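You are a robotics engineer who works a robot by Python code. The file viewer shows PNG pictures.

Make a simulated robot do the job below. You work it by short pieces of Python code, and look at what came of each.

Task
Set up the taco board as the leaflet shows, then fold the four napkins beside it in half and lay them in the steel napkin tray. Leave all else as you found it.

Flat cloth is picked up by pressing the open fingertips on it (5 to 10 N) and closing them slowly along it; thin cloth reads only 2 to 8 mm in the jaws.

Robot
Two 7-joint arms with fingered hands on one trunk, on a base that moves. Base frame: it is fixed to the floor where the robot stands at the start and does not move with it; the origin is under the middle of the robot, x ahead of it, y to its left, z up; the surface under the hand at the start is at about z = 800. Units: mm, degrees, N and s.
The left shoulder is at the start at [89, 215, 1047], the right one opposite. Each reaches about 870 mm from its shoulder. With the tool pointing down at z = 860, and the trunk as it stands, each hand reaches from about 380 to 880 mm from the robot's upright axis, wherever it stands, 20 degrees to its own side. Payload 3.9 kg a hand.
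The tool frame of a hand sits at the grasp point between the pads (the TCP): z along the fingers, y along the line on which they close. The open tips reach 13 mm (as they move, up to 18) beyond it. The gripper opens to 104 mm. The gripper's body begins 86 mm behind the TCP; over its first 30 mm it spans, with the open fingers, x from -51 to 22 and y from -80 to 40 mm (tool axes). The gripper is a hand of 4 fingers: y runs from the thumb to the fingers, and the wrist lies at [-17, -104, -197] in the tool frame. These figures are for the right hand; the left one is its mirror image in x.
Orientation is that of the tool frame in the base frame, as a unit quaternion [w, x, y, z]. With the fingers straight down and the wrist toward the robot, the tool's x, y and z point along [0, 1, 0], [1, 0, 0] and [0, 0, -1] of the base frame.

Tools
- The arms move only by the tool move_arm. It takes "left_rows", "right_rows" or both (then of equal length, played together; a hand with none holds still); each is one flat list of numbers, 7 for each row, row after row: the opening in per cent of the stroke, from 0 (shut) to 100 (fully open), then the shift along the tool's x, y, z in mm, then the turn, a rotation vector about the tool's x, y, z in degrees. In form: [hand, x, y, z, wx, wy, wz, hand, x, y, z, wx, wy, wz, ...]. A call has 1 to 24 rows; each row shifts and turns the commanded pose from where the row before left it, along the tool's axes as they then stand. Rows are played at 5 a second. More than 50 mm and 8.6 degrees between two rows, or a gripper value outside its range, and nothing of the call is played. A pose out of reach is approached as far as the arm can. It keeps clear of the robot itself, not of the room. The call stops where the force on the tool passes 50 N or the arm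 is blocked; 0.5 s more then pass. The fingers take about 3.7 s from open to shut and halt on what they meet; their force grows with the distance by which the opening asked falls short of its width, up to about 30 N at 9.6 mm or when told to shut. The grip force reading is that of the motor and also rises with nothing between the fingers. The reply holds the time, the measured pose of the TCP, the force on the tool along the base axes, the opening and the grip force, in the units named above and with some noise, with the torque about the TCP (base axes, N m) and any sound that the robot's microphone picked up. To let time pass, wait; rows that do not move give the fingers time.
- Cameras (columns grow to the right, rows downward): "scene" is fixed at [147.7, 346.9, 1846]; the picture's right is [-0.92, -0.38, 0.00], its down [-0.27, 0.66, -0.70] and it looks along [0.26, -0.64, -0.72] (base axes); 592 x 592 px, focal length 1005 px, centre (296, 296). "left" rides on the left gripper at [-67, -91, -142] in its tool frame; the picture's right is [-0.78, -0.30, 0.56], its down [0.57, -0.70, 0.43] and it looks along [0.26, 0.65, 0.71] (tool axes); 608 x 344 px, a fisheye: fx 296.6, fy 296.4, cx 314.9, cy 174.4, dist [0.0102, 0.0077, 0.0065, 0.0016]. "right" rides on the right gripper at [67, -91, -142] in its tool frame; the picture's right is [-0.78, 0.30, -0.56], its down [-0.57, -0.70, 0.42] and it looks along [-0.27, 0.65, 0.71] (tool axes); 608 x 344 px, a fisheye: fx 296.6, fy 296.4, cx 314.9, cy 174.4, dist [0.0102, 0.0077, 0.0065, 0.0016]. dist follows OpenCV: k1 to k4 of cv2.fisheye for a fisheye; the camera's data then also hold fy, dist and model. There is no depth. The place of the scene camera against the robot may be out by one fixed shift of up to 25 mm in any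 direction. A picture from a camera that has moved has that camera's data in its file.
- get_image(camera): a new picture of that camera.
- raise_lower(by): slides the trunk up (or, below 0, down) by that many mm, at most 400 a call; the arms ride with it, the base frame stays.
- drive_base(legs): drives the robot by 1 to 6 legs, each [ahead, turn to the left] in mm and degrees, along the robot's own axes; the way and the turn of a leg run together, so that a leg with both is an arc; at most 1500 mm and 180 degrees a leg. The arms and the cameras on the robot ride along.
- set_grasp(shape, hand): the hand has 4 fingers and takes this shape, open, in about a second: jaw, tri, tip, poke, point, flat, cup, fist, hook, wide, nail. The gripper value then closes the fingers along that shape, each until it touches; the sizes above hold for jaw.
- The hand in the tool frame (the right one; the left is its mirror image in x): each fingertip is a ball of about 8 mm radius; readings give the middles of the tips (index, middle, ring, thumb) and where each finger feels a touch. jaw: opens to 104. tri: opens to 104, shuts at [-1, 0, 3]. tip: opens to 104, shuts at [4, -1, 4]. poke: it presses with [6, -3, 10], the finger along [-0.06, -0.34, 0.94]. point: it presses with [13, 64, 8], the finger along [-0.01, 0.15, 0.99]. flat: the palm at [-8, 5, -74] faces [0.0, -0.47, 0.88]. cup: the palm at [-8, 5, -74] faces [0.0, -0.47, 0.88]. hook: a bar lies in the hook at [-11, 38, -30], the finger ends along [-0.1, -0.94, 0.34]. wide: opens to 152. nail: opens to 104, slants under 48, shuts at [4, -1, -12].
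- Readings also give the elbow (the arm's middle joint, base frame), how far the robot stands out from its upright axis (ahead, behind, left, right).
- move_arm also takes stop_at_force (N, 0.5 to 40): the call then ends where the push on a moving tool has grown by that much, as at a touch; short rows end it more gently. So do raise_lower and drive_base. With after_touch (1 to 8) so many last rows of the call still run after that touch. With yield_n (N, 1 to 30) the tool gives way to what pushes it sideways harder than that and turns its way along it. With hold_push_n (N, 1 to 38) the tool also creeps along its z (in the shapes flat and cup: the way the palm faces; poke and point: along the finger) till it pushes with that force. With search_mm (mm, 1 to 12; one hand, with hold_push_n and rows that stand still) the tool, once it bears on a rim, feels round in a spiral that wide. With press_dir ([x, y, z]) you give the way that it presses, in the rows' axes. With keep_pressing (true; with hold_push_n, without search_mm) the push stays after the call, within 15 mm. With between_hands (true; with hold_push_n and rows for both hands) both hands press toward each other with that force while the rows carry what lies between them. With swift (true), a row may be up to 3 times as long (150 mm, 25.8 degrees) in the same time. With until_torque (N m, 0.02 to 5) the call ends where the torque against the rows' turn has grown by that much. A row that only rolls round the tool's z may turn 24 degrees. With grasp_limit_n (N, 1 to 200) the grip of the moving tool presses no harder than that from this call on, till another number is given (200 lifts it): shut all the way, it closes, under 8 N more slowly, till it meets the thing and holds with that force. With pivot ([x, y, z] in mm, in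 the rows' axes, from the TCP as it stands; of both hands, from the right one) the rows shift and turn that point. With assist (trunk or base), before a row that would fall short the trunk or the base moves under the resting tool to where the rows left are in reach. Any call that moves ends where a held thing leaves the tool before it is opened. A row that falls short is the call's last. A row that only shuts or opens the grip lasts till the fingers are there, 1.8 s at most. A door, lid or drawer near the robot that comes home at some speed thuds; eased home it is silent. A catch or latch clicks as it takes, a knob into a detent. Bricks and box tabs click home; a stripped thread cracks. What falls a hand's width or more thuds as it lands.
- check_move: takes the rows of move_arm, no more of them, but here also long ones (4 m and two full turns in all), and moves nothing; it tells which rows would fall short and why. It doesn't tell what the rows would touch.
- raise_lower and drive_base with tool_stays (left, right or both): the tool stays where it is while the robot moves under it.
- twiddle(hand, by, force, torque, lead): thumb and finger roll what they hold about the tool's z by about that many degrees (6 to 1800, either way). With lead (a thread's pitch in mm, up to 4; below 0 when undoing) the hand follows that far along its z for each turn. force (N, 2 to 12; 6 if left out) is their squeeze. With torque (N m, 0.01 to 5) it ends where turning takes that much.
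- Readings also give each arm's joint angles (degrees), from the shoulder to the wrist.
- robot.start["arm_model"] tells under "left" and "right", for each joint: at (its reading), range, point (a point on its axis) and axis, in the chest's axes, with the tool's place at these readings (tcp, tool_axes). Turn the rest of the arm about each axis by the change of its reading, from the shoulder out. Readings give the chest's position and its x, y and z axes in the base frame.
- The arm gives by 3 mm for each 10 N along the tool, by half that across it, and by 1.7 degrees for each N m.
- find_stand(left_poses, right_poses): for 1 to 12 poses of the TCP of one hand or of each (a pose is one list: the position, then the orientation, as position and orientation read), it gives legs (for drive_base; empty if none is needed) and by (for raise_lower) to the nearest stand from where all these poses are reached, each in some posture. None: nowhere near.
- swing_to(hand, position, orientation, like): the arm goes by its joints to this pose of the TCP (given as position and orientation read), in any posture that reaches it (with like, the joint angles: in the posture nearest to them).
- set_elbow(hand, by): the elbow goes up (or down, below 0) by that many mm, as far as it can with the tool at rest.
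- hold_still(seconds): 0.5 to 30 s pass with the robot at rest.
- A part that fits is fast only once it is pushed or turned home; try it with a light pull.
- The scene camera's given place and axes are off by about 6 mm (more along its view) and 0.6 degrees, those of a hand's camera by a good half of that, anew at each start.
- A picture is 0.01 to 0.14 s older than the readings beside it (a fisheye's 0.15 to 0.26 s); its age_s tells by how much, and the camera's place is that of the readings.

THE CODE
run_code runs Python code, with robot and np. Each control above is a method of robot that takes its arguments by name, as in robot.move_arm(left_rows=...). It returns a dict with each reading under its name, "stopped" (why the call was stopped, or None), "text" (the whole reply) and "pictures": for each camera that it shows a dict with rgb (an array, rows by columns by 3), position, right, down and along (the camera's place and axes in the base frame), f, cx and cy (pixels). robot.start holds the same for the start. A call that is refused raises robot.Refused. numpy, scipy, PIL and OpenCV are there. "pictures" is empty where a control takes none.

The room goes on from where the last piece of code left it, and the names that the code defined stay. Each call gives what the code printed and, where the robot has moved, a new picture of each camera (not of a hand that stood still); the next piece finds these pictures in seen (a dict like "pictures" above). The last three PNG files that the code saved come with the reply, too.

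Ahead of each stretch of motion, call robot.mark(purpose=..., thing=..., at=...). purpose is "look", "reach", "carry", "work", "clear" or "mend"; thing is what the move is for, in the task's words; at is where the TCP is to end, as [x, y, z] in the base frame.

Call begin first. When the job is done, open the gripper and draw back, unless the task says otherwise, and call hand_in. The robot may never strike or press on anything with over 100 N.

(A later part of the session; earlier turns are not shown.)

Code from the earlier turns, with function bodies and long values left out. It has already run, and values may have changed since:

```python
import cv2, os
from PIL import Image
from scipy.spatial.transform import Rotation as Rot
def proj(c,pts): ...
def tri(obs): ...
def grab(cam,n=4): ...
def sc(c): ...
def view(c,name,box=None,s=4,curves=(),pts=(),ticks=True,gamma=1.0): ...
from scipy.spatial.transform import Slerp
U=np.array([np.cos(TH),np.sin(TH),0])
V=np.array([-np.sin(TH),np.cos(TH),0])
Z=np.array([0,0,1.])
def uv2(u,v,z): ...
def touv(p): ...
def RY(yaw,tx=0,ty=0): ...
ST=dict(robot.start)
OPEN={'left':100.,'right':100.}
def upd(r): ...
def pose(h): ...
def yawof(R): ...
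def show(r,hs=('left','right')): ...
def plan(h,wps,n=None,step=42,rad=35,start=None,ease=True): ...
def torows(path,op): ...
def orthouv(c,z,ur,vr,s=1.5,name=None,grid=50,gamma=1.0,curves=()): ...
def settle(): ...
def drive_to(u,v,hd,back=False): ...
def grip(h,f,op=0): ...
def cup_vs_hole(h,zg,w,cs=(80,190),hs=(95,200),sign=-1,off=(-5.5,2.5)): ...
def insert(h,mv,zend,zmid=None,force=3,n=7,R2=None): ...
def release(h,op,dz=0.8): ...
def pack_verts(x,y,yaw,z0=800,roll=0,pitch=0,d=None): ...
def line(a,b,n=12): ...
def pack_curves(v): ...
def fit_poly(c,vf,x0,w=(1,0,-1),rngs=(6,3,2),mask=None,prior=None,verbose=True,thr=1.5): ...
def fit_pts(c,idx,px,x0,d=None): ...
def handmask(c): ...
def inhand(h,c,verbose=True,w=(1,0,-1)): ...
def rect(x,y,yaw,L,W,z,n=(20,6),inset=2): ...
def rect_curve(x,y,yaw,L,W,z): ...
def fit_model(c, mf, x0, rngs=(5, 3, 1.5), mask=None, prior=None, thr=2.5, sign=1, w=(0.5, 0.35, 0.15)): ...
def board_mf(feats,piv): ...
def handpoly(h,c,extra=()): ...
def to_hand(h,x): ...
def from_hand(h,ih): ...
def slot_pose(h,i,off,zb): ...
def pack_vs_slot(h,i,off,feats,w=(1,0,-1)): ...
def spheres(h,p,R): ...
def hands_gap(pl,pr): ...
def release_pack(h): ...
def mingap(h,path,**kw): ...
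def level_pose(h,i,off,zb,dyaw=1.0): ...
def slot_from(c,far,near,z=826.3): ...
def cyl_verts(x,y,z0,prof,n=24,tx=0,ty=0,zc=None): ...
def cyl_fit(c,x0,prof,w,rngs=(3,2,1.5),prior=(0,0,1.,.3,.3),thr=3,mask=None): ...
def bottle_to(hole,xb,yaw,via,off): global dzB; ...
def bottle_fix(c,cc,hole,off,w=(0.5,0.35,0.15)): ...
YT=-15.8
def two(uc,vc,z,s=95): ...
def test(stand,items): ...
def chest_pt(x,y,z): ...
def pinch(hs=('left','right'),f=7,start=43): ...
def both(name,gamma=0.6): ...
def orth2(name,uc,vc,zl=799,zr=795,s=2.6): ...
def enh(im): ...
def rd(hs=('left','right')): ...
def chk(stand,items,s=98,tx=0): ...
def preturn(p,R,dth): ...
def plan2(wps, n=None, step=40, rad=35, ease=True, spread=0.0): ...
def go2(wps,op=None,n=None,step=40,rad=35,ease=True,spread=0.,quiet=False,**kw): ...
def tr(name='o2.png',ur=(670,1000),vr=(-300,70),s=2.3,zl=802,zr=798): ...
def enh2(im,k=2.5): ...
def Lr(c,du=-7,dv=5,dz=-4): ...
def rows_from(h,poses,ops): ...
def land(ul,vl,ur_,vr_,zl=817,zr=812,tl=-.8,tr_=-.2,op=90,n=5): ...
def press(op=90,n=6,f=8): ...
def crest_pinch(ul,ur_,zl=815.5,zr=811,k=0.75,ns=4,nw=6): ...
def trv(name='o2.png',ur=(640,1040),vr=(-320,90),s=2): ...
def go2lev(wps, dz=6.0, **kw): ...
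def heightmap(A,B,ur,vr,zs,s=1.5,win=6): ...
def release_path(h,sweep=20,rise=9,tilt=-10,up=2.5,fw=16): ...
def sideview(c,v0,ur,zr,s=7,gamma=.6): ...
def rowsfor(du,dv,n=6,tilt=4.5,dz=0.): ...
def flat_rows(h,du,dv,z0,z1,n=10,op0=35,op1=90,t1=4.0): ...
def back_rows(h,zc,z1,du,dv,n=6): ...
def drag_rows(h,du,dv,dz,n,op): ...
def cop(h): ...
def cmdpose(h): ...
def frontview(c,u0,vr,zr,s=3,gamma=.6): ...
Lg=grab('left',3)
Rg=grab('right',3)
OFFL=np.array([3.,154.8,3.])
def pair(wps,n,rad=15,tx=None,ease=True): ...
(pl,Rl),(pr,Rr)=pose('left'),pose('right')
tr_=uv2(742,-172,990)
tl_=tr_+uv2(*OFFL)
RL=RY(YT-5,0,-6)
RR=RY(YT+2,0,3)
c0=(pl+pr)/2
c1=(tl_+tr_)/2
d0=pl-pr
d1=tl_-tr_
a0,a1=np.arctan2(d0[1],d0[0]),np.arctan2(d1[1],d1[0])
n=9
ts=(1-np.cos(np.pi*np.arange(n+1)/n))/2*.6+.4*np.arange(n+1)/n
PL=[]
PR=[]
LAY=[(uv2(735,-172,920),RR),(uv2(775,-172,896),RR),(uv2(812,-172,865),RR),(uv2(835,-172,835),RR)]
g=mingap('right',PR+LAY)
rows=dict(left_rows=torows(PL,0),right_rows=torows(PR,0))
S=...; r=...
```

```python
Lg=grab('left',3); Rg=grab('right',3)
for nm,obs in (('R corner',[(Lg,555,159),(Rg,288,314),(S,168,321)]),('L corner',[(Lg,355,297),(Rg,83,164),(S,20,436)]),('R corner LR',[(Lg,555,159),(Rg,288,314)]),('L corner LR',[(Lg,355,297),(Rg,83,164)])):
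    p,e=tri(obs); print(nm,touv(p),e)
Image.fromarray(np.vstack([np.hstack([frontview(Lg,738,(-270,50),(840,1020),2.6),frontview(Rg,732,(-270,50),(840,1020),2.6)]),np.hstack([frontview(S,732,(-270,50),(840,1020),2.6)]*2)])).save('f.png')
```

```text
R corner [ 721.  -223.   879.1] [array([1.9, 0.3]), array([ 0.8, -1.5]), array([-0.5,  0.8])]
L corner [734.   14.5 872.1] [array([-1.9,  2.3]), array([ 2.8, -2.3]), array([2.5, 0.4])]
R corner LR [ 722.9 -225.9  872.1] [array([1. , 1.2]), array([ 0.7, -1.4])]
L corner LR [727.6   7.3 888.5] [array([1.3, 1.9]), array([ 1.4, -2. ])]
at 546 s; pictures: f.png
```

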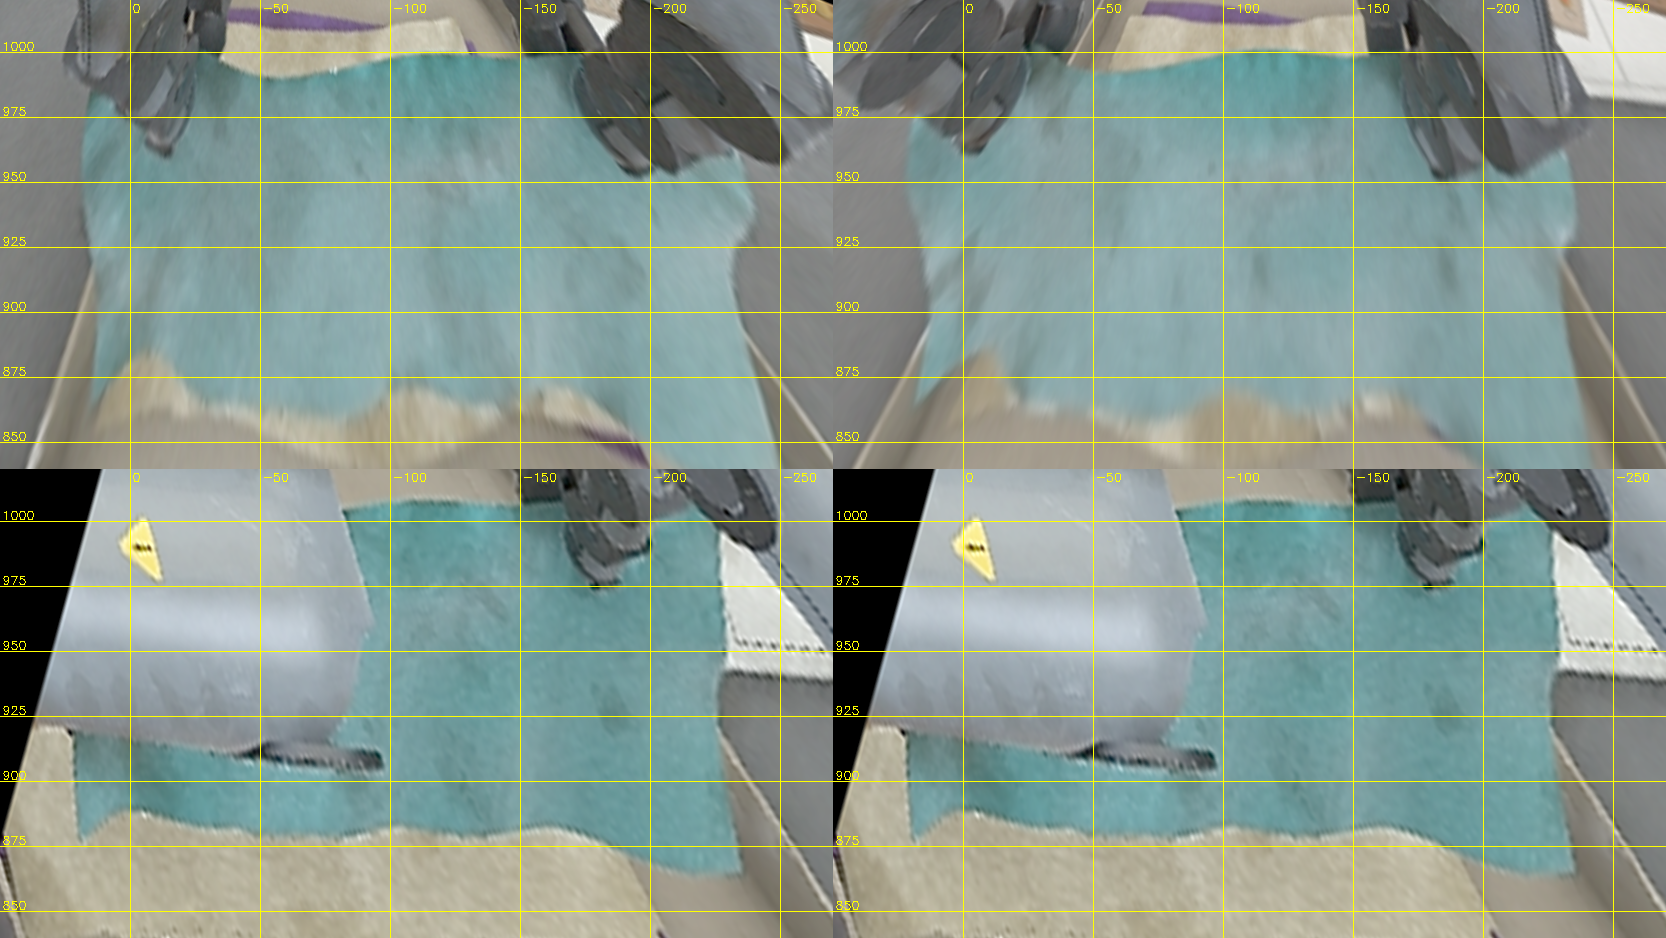

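```python
W=[(729,-174,942),(745,-174,921),(790,-174,916),(822,-174,890),(842,-174,860),(850,-174,834)]
OFFL=np.array([3.,156.,3.])
PL,PR=pair(W,14,rad=15)
print(hands_gap(PL,PR)); g=mingap('right',PR); rows=dict(left_rows=torows(PL,0),right_rows=torows(PR,0)); t=robot.check_move(**rows)['text']; print(t[:300])
if g>15 and t.startswith('every'):
    robot.mark(purpose='carry',thing='teal napkin',at=[float(x) for x in uv2(*W[-1])])
    r=upd(robot.move_arm(**rows)); show(r); tr('o2.png',zl=808,zr=804)
    S=sc(grab('scene',4)); view(S,'z.png',(0,230,260,490),3.5,gamma=.7)
```

```text
(12, 1, 'cam', 'cam')
margin 37 err 0.0 q [ 59.  32. -46.  51.  58. -51.  10.] {}
every row is in reach
left fingertips at the last pose, as now bent (base frame): [[816.0, -257.0, 834.0], [821.0, -240.0, 832.0], [824.0, -213.0, 899.0], [804.0, -244.0, 833.0]]
right fingertips at the last pose, as now bent (base frame): [[772.0, -392.0, 831.0], [766.0, -409.0, 830.0], [758.0, -43
t 549.0 stopped: None base [176.3, 158.1, -28.2] chest z 1150.4
left [ 816.1 -249.   836.8] uv [853.1 -17.4 836.8] yaw -21.0 z [-0.034 -0.091 -0.995] F [-0.1, -0.6, 0.0] T [0.03, -0.01, 0.03] w 0.0 g 18.1 
   tips [[-7.7, 3.0, 4.3], [10.4, 0.0, 3.9], [29.9, -4.8, -64.6], [0.8, -12.2, 4.1]] q [80.2, 10.5, -88.5, 45.3, 55.9, -51.7, 77.2] elbow [584.9, 134.2, 1103.1]
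right [ 770.7 -398.7  833.7] uv [ 850.1 -173.8  833.7] yaw -13.7 z [ 0.01   0.051 -0.999] F [-0.3, 0.7, -0.4] T [-0.05, -0.1, -0.03] w 0.0 g 17.8 
   tips [[6.5, -0.7, 3.0], [-11.0, -2.4, 2.5], [-29.6, -5.3, -64.6], [-0.4, -16.0, 2.9]] q [56.9, 28.0, -35.7, 49.3, 50.7, -54.3, 6.3] elbow [338.0, -264.9, 1040.0]
   left joints allow a turn about the tool's z of : [40.0, -10.0]
   right joints allow a turn about the tool's z of : [20.0, -20.0]
at 549 s; pictures: scene, right, left, o2.png, z.png
```

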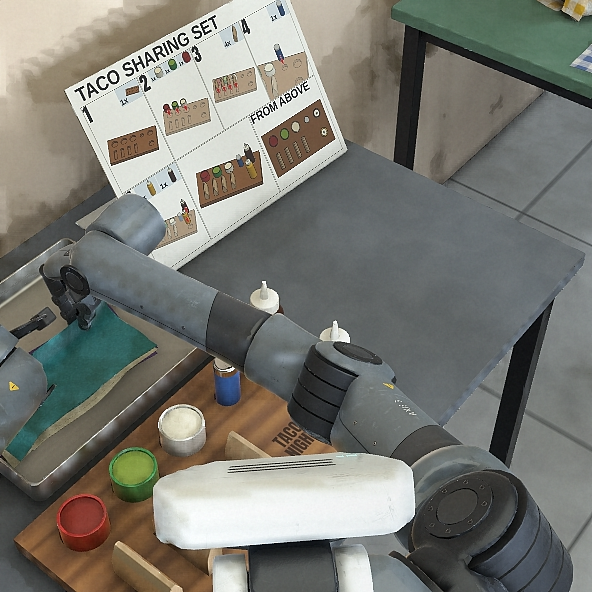

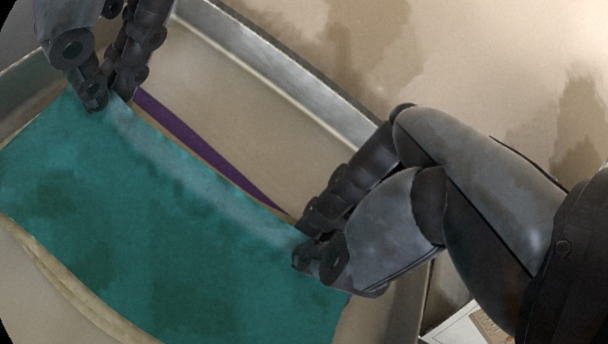

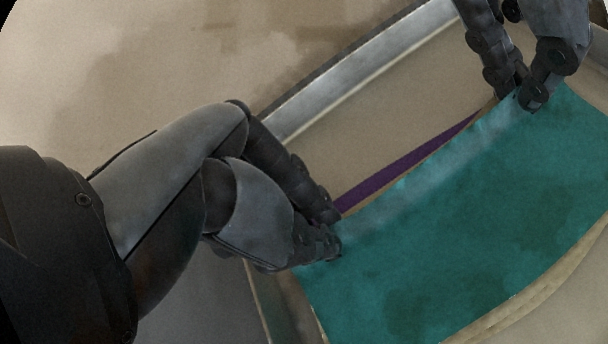

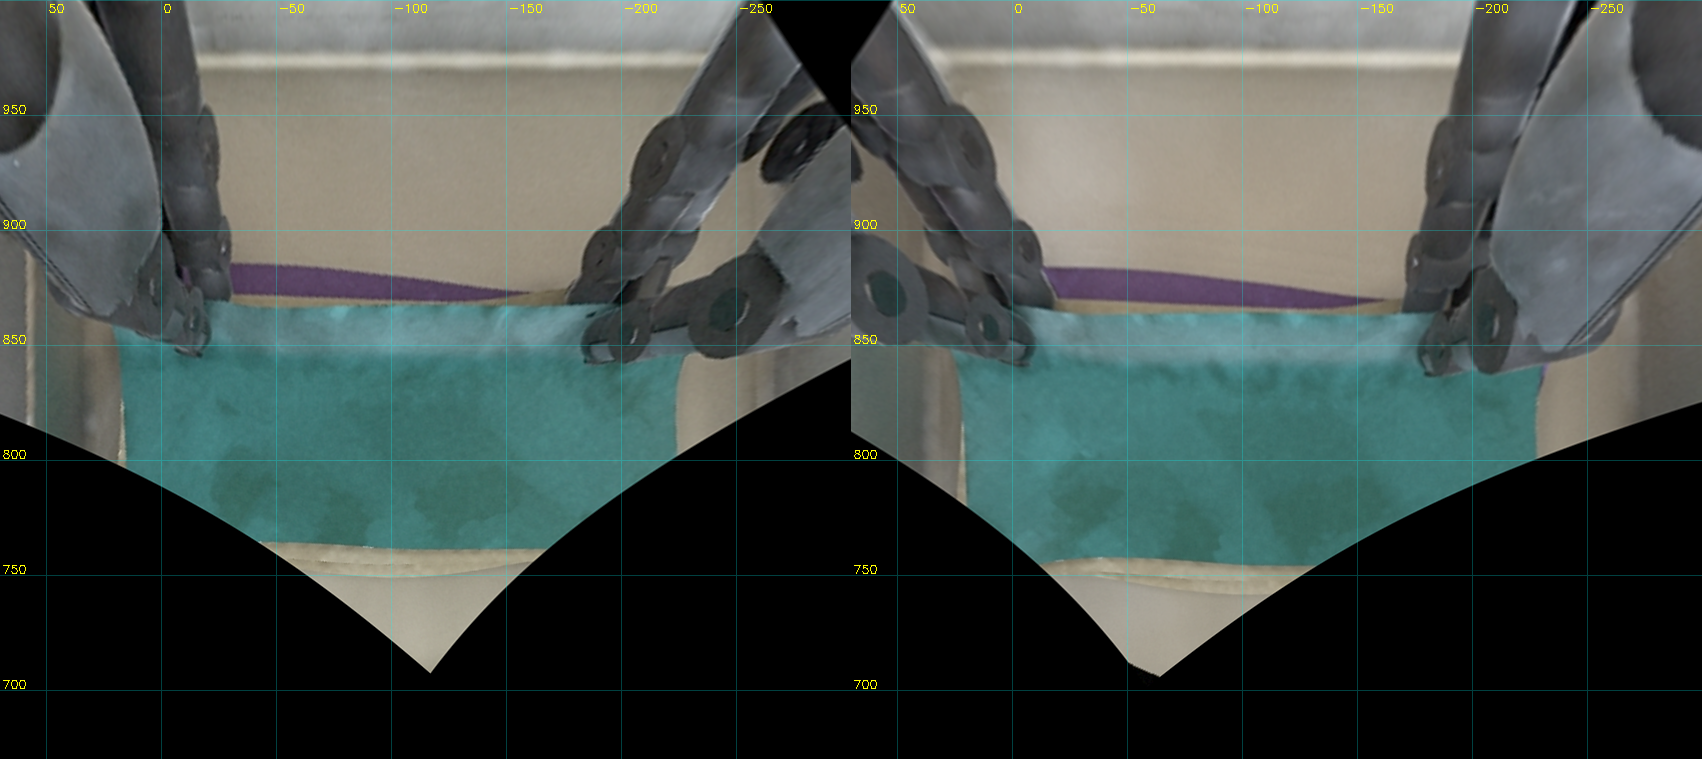

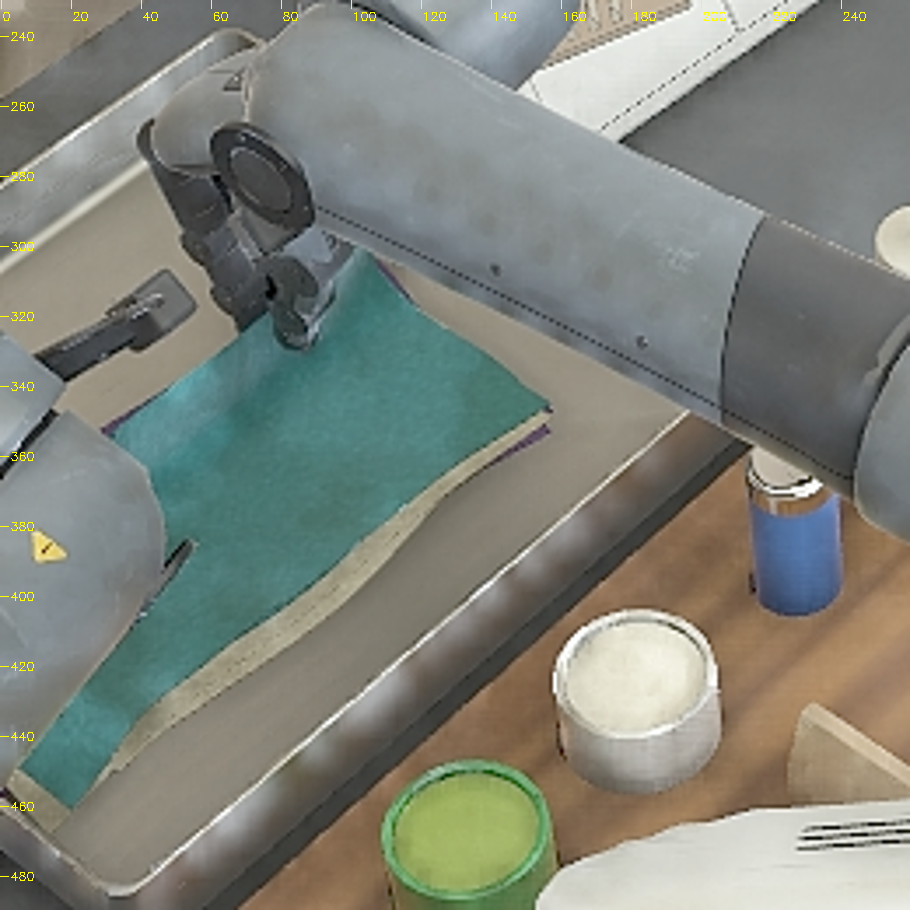

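```python
S=sc(grab('scene',10)); Lg=grab('left',10); Rg=grab('right',10)
a=orthouv(S,806,(720,900),(-260,50),5,gamma=.6,grid=0); 
def hp(im,s=10,k=6):
    g=im.astype(np.float32).mean(2); d=cv2.GaussianBlur(g,(0,0),2.5)-cv2.GaussianBlur(g,(0,0),s*4); return np.repeat(np.clip(128+k*d,0,255).astype(np.uint8)[...,None],3,2)
Image.fromarray(a).save('s.png')
l=orthouv(Lg,810,(720,900),(-260,50),3,gamma=.6,grid=0); r_=orthouv(Rg,806,(720,900),(-260,50),3,gamma=.6,grid=0)
Image.fromarray(np.vstack([np.hstack([l,r_]),np.hstack([hp(l,5,9),hp(r_,5,9)])])).save('o2.png')
zz,cc=heightmap(Lg,Rg,(740,860),(-200,0),list(range(796,836,2)),s=1.5,win=6); print(zz[::15,::30]); print(cc[::15,::30].round(1))
```

```text
[[804 826 806 800 804 812 822 814 814 832]
 [806 830 820 802 810 816 822 820 816 822]
 [808 834 834 796 796 834 832 800 824 830]
 [810 796 798 796 800 808 808 810 834 798]
 [810 810 808 810 806 834 834 810 834 808]
 [804 808 810 800 816 810 796 796 806 812]
 [806 814 810 808 816 816 814 826 810 826]
 [806 818 796 804 816 820 800 832 834 828]
 [804 820 834 834 818 820 814 834 834 832]
 [804 816 798 830 834 824 820 816 796 834]
 [804 802 834 828 834 834 820 814 798 834]
 [796 812 834 796 834 796 796 810 834 834]]
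[[ 0.2  0.2  0.   0.3  0.5  0.5  0.3  0.4  0.3  0.3]
 [ 0.4  0.2 -0.2 -0.   0.3  0.3  0.3  0.3  0.3  0.2]
 [ 0.3  0.2 -0.   0.1  0.3  0.3  0.2  0.2 -0.   0. ]
 [ 0.3  0.1  0.1  0.2  0.3  0.   0.3  0.3  0.1  0.2]
 [ 0.5  0.2  0.2  0.1  0.2  0.   0.1  0.3  0.2  0.4]
 [ 0.4  0.6  0.   0.1  0.4  0.3  0.2  0.2  0.4  0.2]
 [ 0.2  0.5 -0.  -0.   0.3  0.4  0.2  0.   0.4  0.6]
 [ 0.3  0.4  0.2  0.   0.2  0.3  0.3  0.1  0.5  0.8]
 [ 0.2  0.3  0.2  0.1  0.2  0.4  0.5  0.1  0.6  0.8]
 [ 0.   0.   0.1 -0.1  0.1 -0.1  0.3 -0.5  0.3  0.9]
 [ 0.   0.1  0.2 -0.3 -0.2 -0.3 -0.1 -0.4  0.2  0.9]
 [-0.   0.   0.   0.  -0.  -0.  -0.  -0.1  0.1  0.8]]
at 549 s; pictures: s.png, o2.png
```

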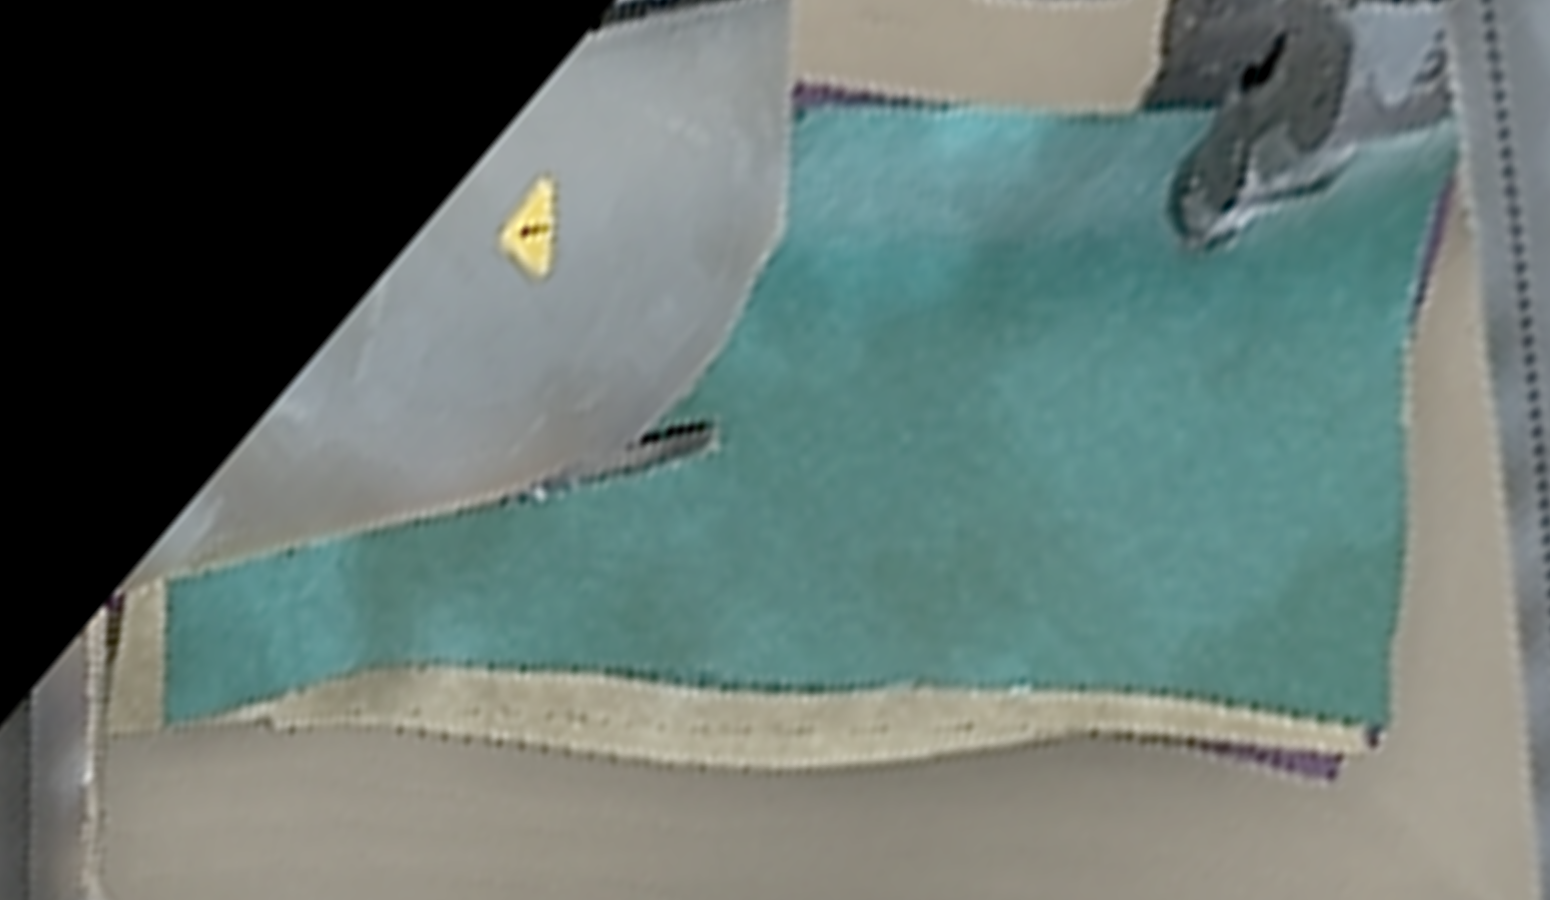

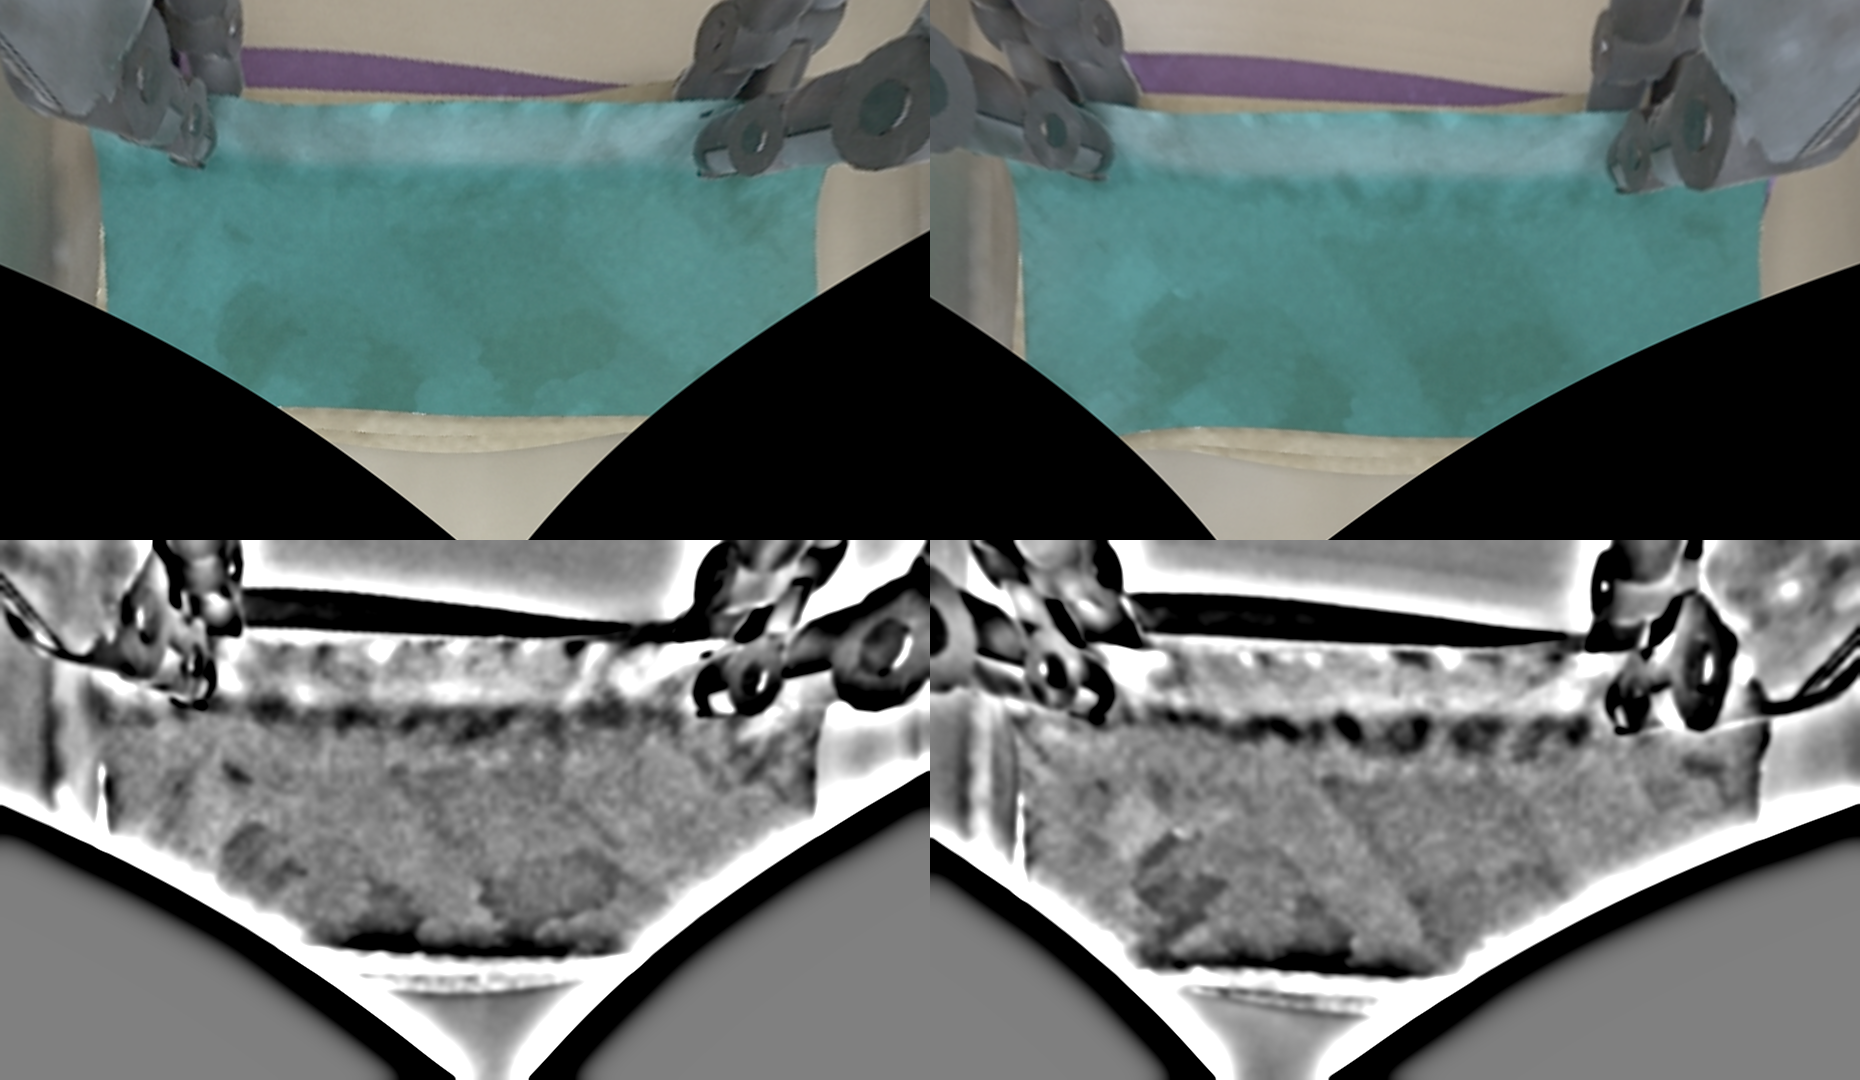

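```python
Lg=grab('left',20); Rg=grab('right',20)
l=orthouv(Lg,810,(740,830),(-190,10),8,gamma=.7,grid=0); r_=orthouv(Rg,806,(735,825),(-170,30),8,gamma=.7,grid=0)
Image.fromarray(np.vstack([enh2(l,3),enh2(r_,3)])).save('o2.png')
# stereo with a free offset along u
def tex(c,z,ur,vr,s=2,du=0):
    a=orthouv(c,z,(ur[0]+du,ur[1]+du),vr,s,grid=0).astype(np.float32).mean(2); d=cv2.GaussianBlur(a,(0,0),.6*s)-cv2.GaussianBlur(a,(0,0),2.0*s); return np.clip(d,-2,2)
L_=Lr(Lg); ur=(764,838); vr=(-160,-20); best=[]
for du in np.arange(-6,6.1,1):
    cs=[]
    for z in np.arange(798,830,.5):
        a=tex(L_,z,ur,vr,2,du); b=tex(Rg,z,ur,vr,2); n0=min(a.shape[0],b.shape[0]); a=a[:n0]; b=b[:n0]; G=lambda x:cv2.GaussianBlur(x,(0,0),sigmaX=24,sigmaY=6)
        cs.append(G(a*b)/np.sqrt(G(a*a)*G(b*b)+1e-6))
    cs=np.array(cs); best.append((cs.max(0).mean(),du,cs))
print([(round(float(b[0]),2),b[1]) for b in best]); _,du,cs=max(best,key=lambda b:b[0])
zz=798+.5*cs.argmax(0); print('rows u from 838 down by 5; cols v from -20'); print(zz[::10,20::40]); print(cs.max(0)[::10,20::40].round(2))
```

```text
[(0.2, np.float64(-6.0)), (0.22, np.float64(-5.0)), (0.23, np.float64(-4.0)), (0.25, np.float64(-3.0)), (0.27, np.float64(-2.0)), (0.24, np.float64(-1.0)), (0.19, np.float64(0.0)), (0.16, np.float64(1.0)), (0.16, np.float64(2.0)), (0.14, np.float64(3.0)), (0.13, np.float64(4.0)), (0.13, np.float64(5.0)), (0.13, np.float64(6.0))]
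rows u from 838 down by 5; cols v from -20
[[820.  820.  820.  821.5 819.5 813.  816.5]
 [820.5 820.  822.  829.5 805.5 814.5 819.5]
 [798.  824.  828.  829.5 829.5 829.5 823. ]
 [798.  798.  829.5 829.5 811.5 815.5 824. ]
 [798.  798.  829.5 814.5 814.5 818.5 809. ]
 [798.  798.  829.5 814.5 814.5 802.5 811.5]
 [798.  798.  821.5 821.  805.5 820.  816.5]
 [798.5 798.  826.5 826.5 815.  821.  827.5]
 [805.5 798.  826.  827.5 813.5 827.5 798. ]
 [798.  798.  826.  829.5 812.  804.5 826.5]
 [798.  798.  798.  813.  806.  807.  809.5]
 [798.5 798.  798.  805.5 810.  811.  814.5]
 [798.  798.  798.  807.5 813.  817.5 815.5]
 [798.  798.  798.  820.5 816.  818.5 826. ]
 [799.5 798.5 798.  798.  808.  807.5 814.5]]
[[ 0.5   0.63  0.74  0.74  0.69  0.65  0.65]
 [ 0.37  0.42  0.54  0.54  0.47  0.42  0.46]
 [ 0.52  0.28  0.39  0.36  0.28  0.31  0.32]
 [ 0.5   0.32  0.32  0.27  0.26  0.14  0.16]
 [ 0.51  0.35  0.12  0.11  0.26  0.15  0.27]
 [ 0.57  0.47  0.15  0.11  0.19  0.17  0.19]
 [ 0.6   0.41  0.11  0.06  0.09  0.23  0.24]
 [ 0.55  0.3   0.09  0.09  0.05  0.1   0.23]
 [ 0.53  0.32  0.17  0.16  0.07  0.02  0.12]
 [ 0.53  0.36  0.14  0.16  0.21  0.07 -0.06]
 [ 0.53  0.41  0.11  0.13  0.22  0.16 -0.06]
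 [ 0.55  0.42  0.25  0.2   0.21  0.2   0.11]
 [ 0.39  0.38  0.29  0.16  0.2   0.24  0.16]
 [ 0.2   0.34  0.28  0.09  0.1   0.11  0.14]
 [ 0.08  0.32  0.14  0.08  0.09  0.19  0.07]]
at 549 s; pictures: o2.png
```

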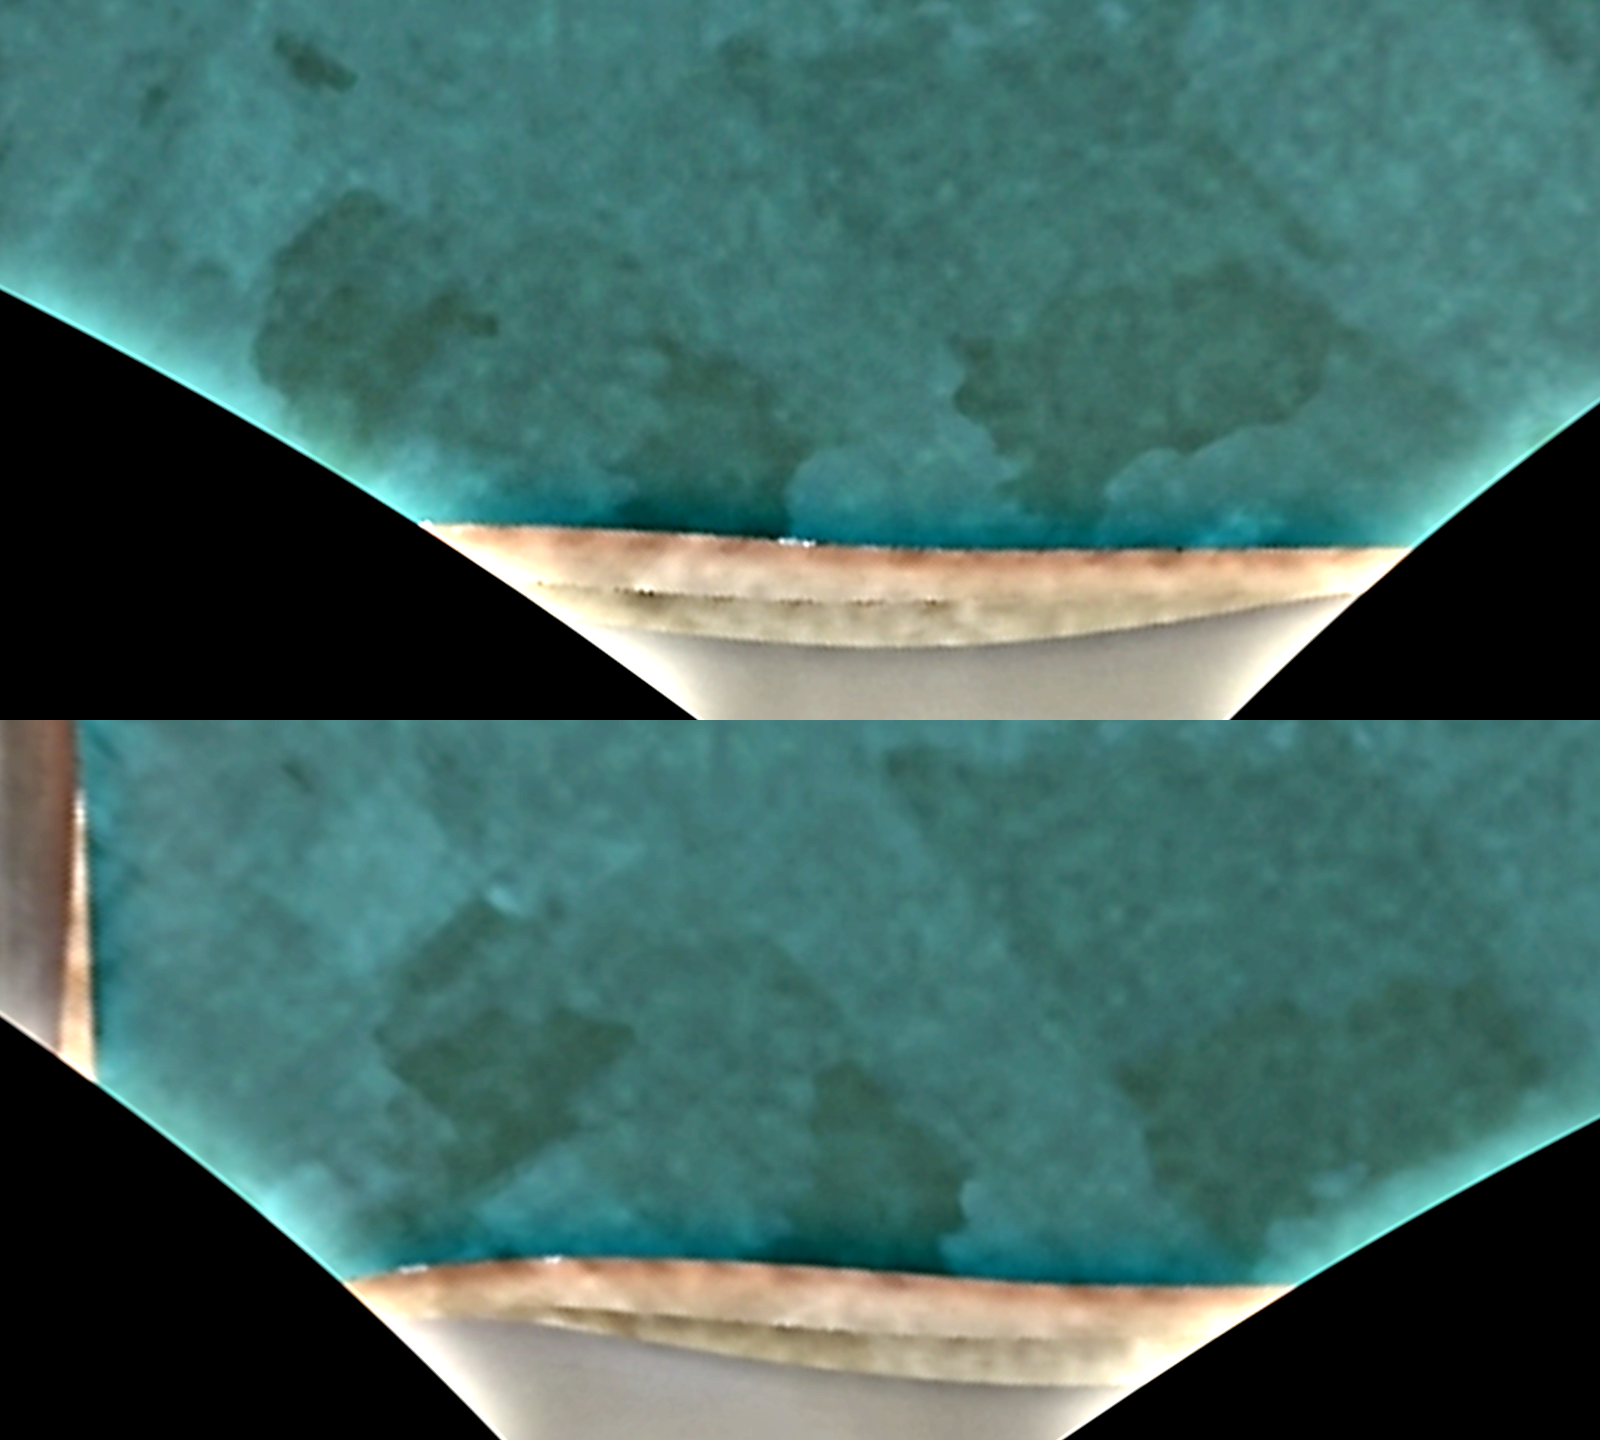

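```python
def release2(h,roll,dv,sweep=16,rise=9,tilt=-10,up=1.5,fw=16):
    p,R=pose(h); u,v,z=touv(p); out=[]; y0=yawof(R)
    for i in range(1,6): t=i/5; out.append((uv2(u+fw*t,v,z+up*min(1,t*2.5)),RY(y0,-4*t,roll)))
    z+=up
    for i in range(1,4): t=i/3; out.append((uv2(u+fw+sweep*t,v,z+rise*t),RY(y0,-4+(tilt+4)*t,roll)))
    out.append((uv2(u+fw+sweep,v,z+28),RY(y0,tilt+1,roll)))
    out.append((uv2(u+18,v+dv*.45,z+60),RY((y0+YT)/2,-5,roll*.6)))
    out.append((uv2(u-8,v+dv*.9,z+88),RY(YT,-1,roll*.15)))
    out.append((uv2(u-22,v+dv,z+98),RY(YT,0)))
    return [(p,R)]+out
PL=release2('left',-6,16); PR=release2('right',3,-28); ops=[34]*8+[40,50,60,70]
rows=dict(left_rows=torows(PL,ops),right_rows=torows(PR,ops)); print(hands_gap(PL,PR)); g=mingap('right',PR); t=robot.check_move(**rows)['text']; print(t[:500])
if g>15 and t.startswith('every'):
    robot.mark(purpose='clear',thing='teal napkin',at=[float(x) for x in PR[-1][0]])
    r=upd(robot.move_arm(**rows)); OPEN['left']=OPEN['right']=70.; show(r); tr('o2.png',zl=808,zr=804)
    S=sc(grab('scene',6)); Image.fromarray(orthouv(S,806,(720,910),(-260,50),5,gamma=.6,grid=0)).save('s.png')
```

```text
(12, 0, 'cam', 'cam')
margin 44 err 0.0 q [ 57.  39. -34.  66.  51. -66.  13.] {}
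every row is in reach
left fingertips at the last pose, as now bent (base frame): [[800.0, -235.0, 933.0], [803.0, -218.0, 933.0], [803.0, -198.0, 1002.0], [787.0, -223.0, 933.0]]
right fingertips at the last pose, as now bent (base frame): [[743.0, -413.0, 930.0], [737.0, -430.0, 930.0], [729.0, -447.0, 998.0], [726.0, -416.0, 930.0]]
t 551.9 stopped: None base [176.3, 158.1, -28.2] chest z 1150.9
left [ 799.7 -228.   937.3] uv [831.6  -1.6 937.3] yaw -15.5 z [-0.001  0.002 -1.   ] F [0.2, 0.2, -0.2] T [-0.04, 0.01, 0.0] w 72.8 g 0.0 
   tips [[-11.0, 42.9, 3.7], [10.6, 43.4, 4.6], [30.2, -7.5, -54.2], [0.2, -43.8, 3.8]] q [89.8, 19.5, -86.9, 61.9, 59.7, -69.3, 82.5] elbow [608.0, 152.9, 1166.0]
right [ 741.3 -420.2  933.2] uv [ 827.7 -202.5  933.2] yaw -15.7 z [ 0.002 -0.003 -1.   ] F [-0.4, 0.7, -0.6] T [-0.09, -0.1, -0.05] w 74.1 g 0.0 
   tips [[11.7, 44.2, 4.1], [-11.1, 45.0, 4.0], [-29.5, -7.5, -53.9], [-0.3, -45.1, 2.6]] q [56.2, 37.1, -31.5, 66.0, 48.4, -67.3, 12.3] elbow [308.8, -299.0, 1056.9]
   left joints allow a turn about the tool's z of : [80.0, -30.0]
   right joints allow a turn about the tool's z of : [20.0, -40.0]
at 552 s; pictures: scene, right, left, o2.png, s.png
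```

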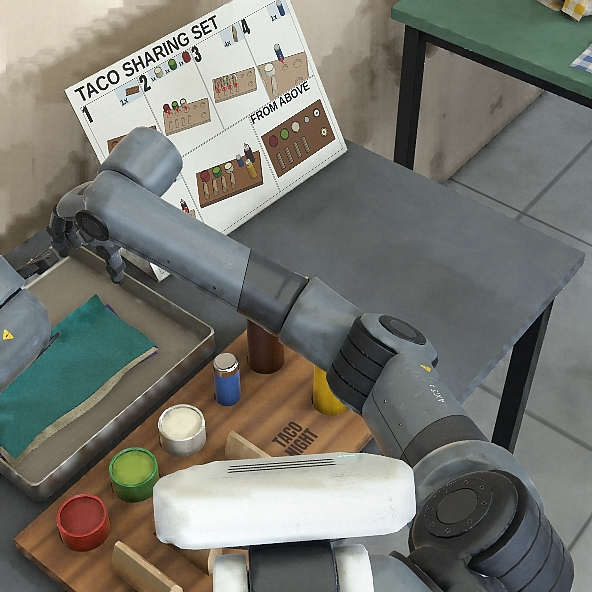

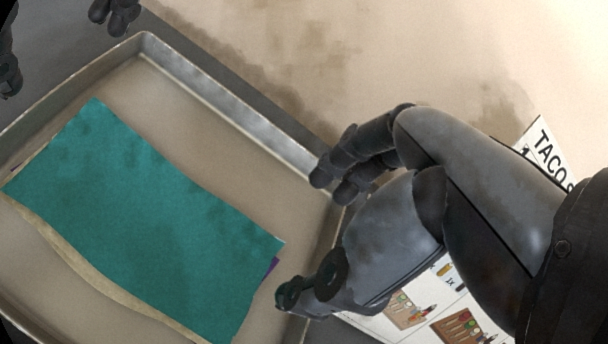

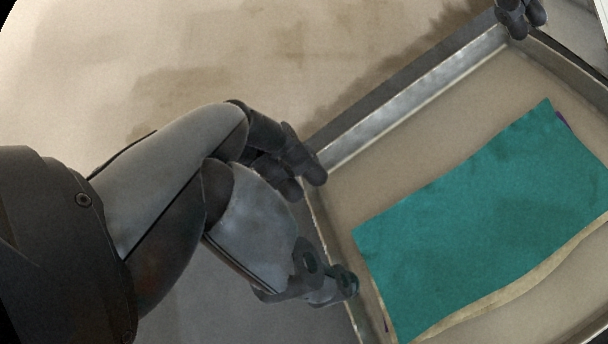

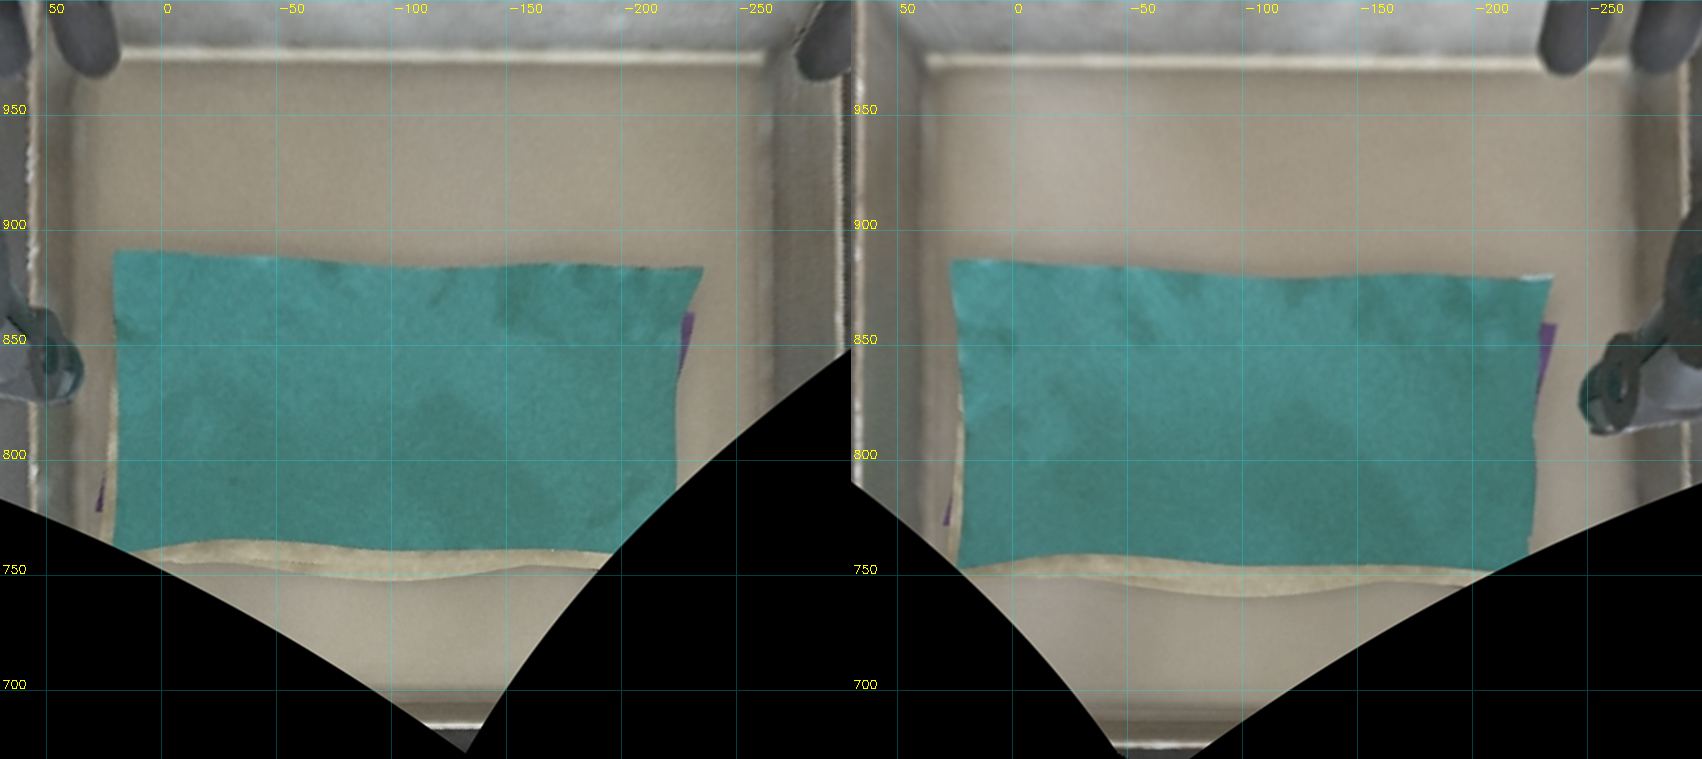

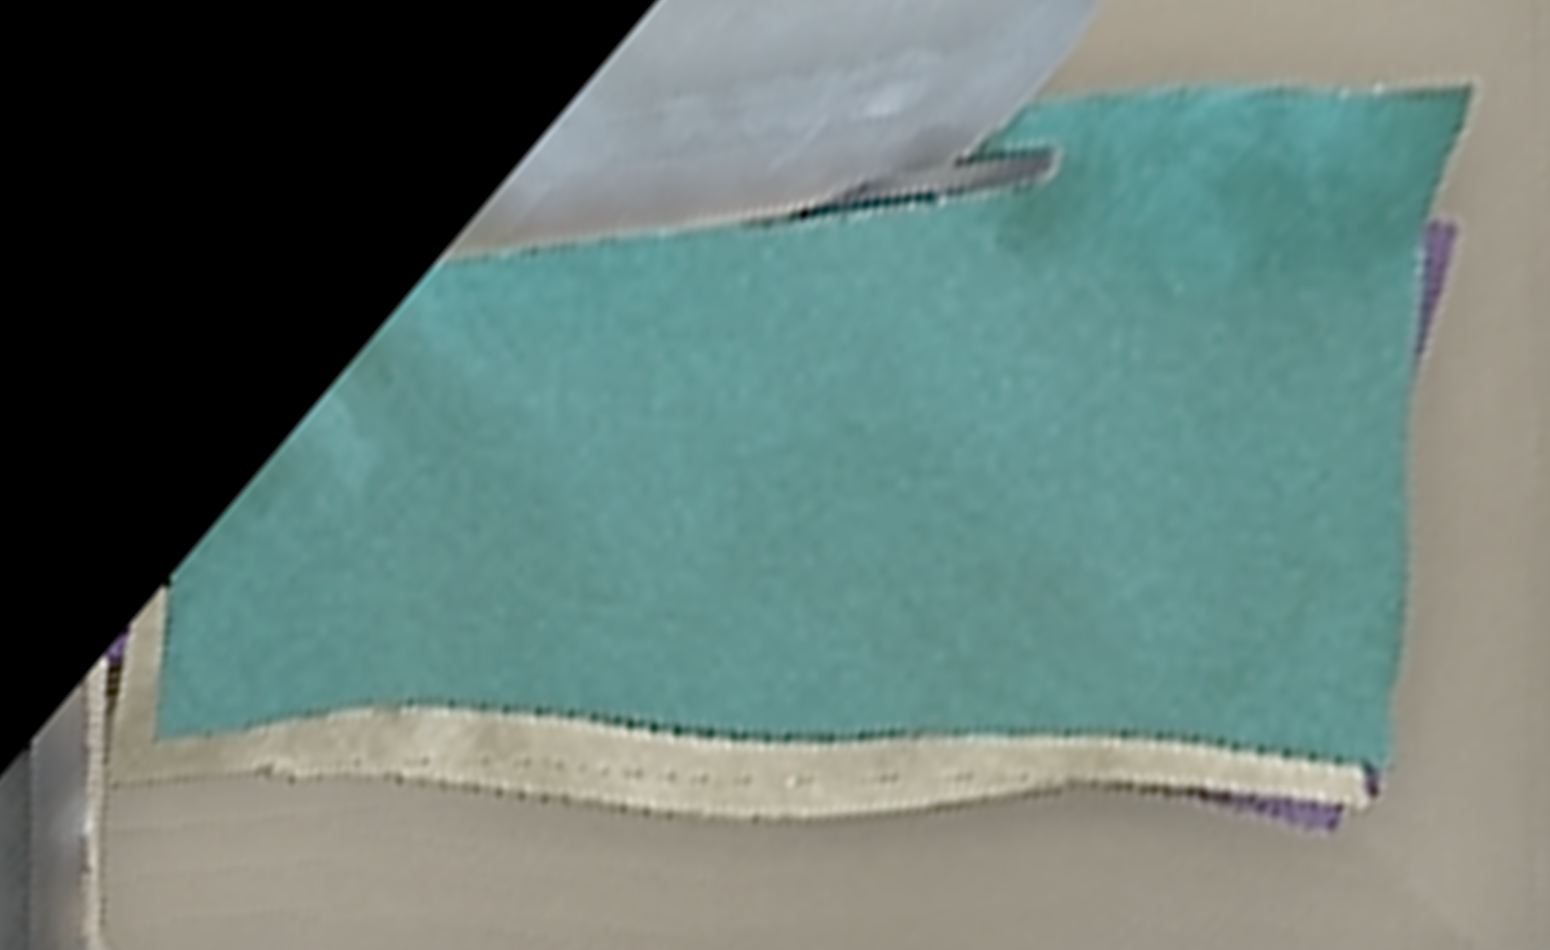

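```python
Lg=grab('left',16); Rg=grab('right',16); S=sc(grab('scene',16))
def stretch(im,box):
    g=cv2.GaussianBlur(im.astype(np.float32),(0,0),2.0); m=g[box].reshape(-1,3).mean(0); return np.clip(128+(g-m)*7,0,255).astype(np.uint8)
bx=(slice(150,450),slice(200,900))
ims=[stretch(orthouv(c,z,(740,900),(-250,40),3.6,grid=0,gamma=.7),bx) for c,z in ((Lg,809),(Rg,805),(S,806))]
Image.fromarray(np.vstack([np.hstack(ims[:2]),np.hstack([ims[2],ims[2]*0])])).save('o2.png')
```

```text
at 552 s; pictures: none, as the robot has not moved
```

View /tmp/o2.png

```text
The path /tmp/o2.png does not exist. Please provide a valid path.
```

```python
import os; print(os.getcwd())
Image.fromarray(np.vstack([np.hstack(ims[:2]),np.hstack([ims[2],ims[2]*0])])).resize((1800,990)).save('e1.png')
```

```text
/workdir/runs/start0
at 552 s; pictures: e1.png
```

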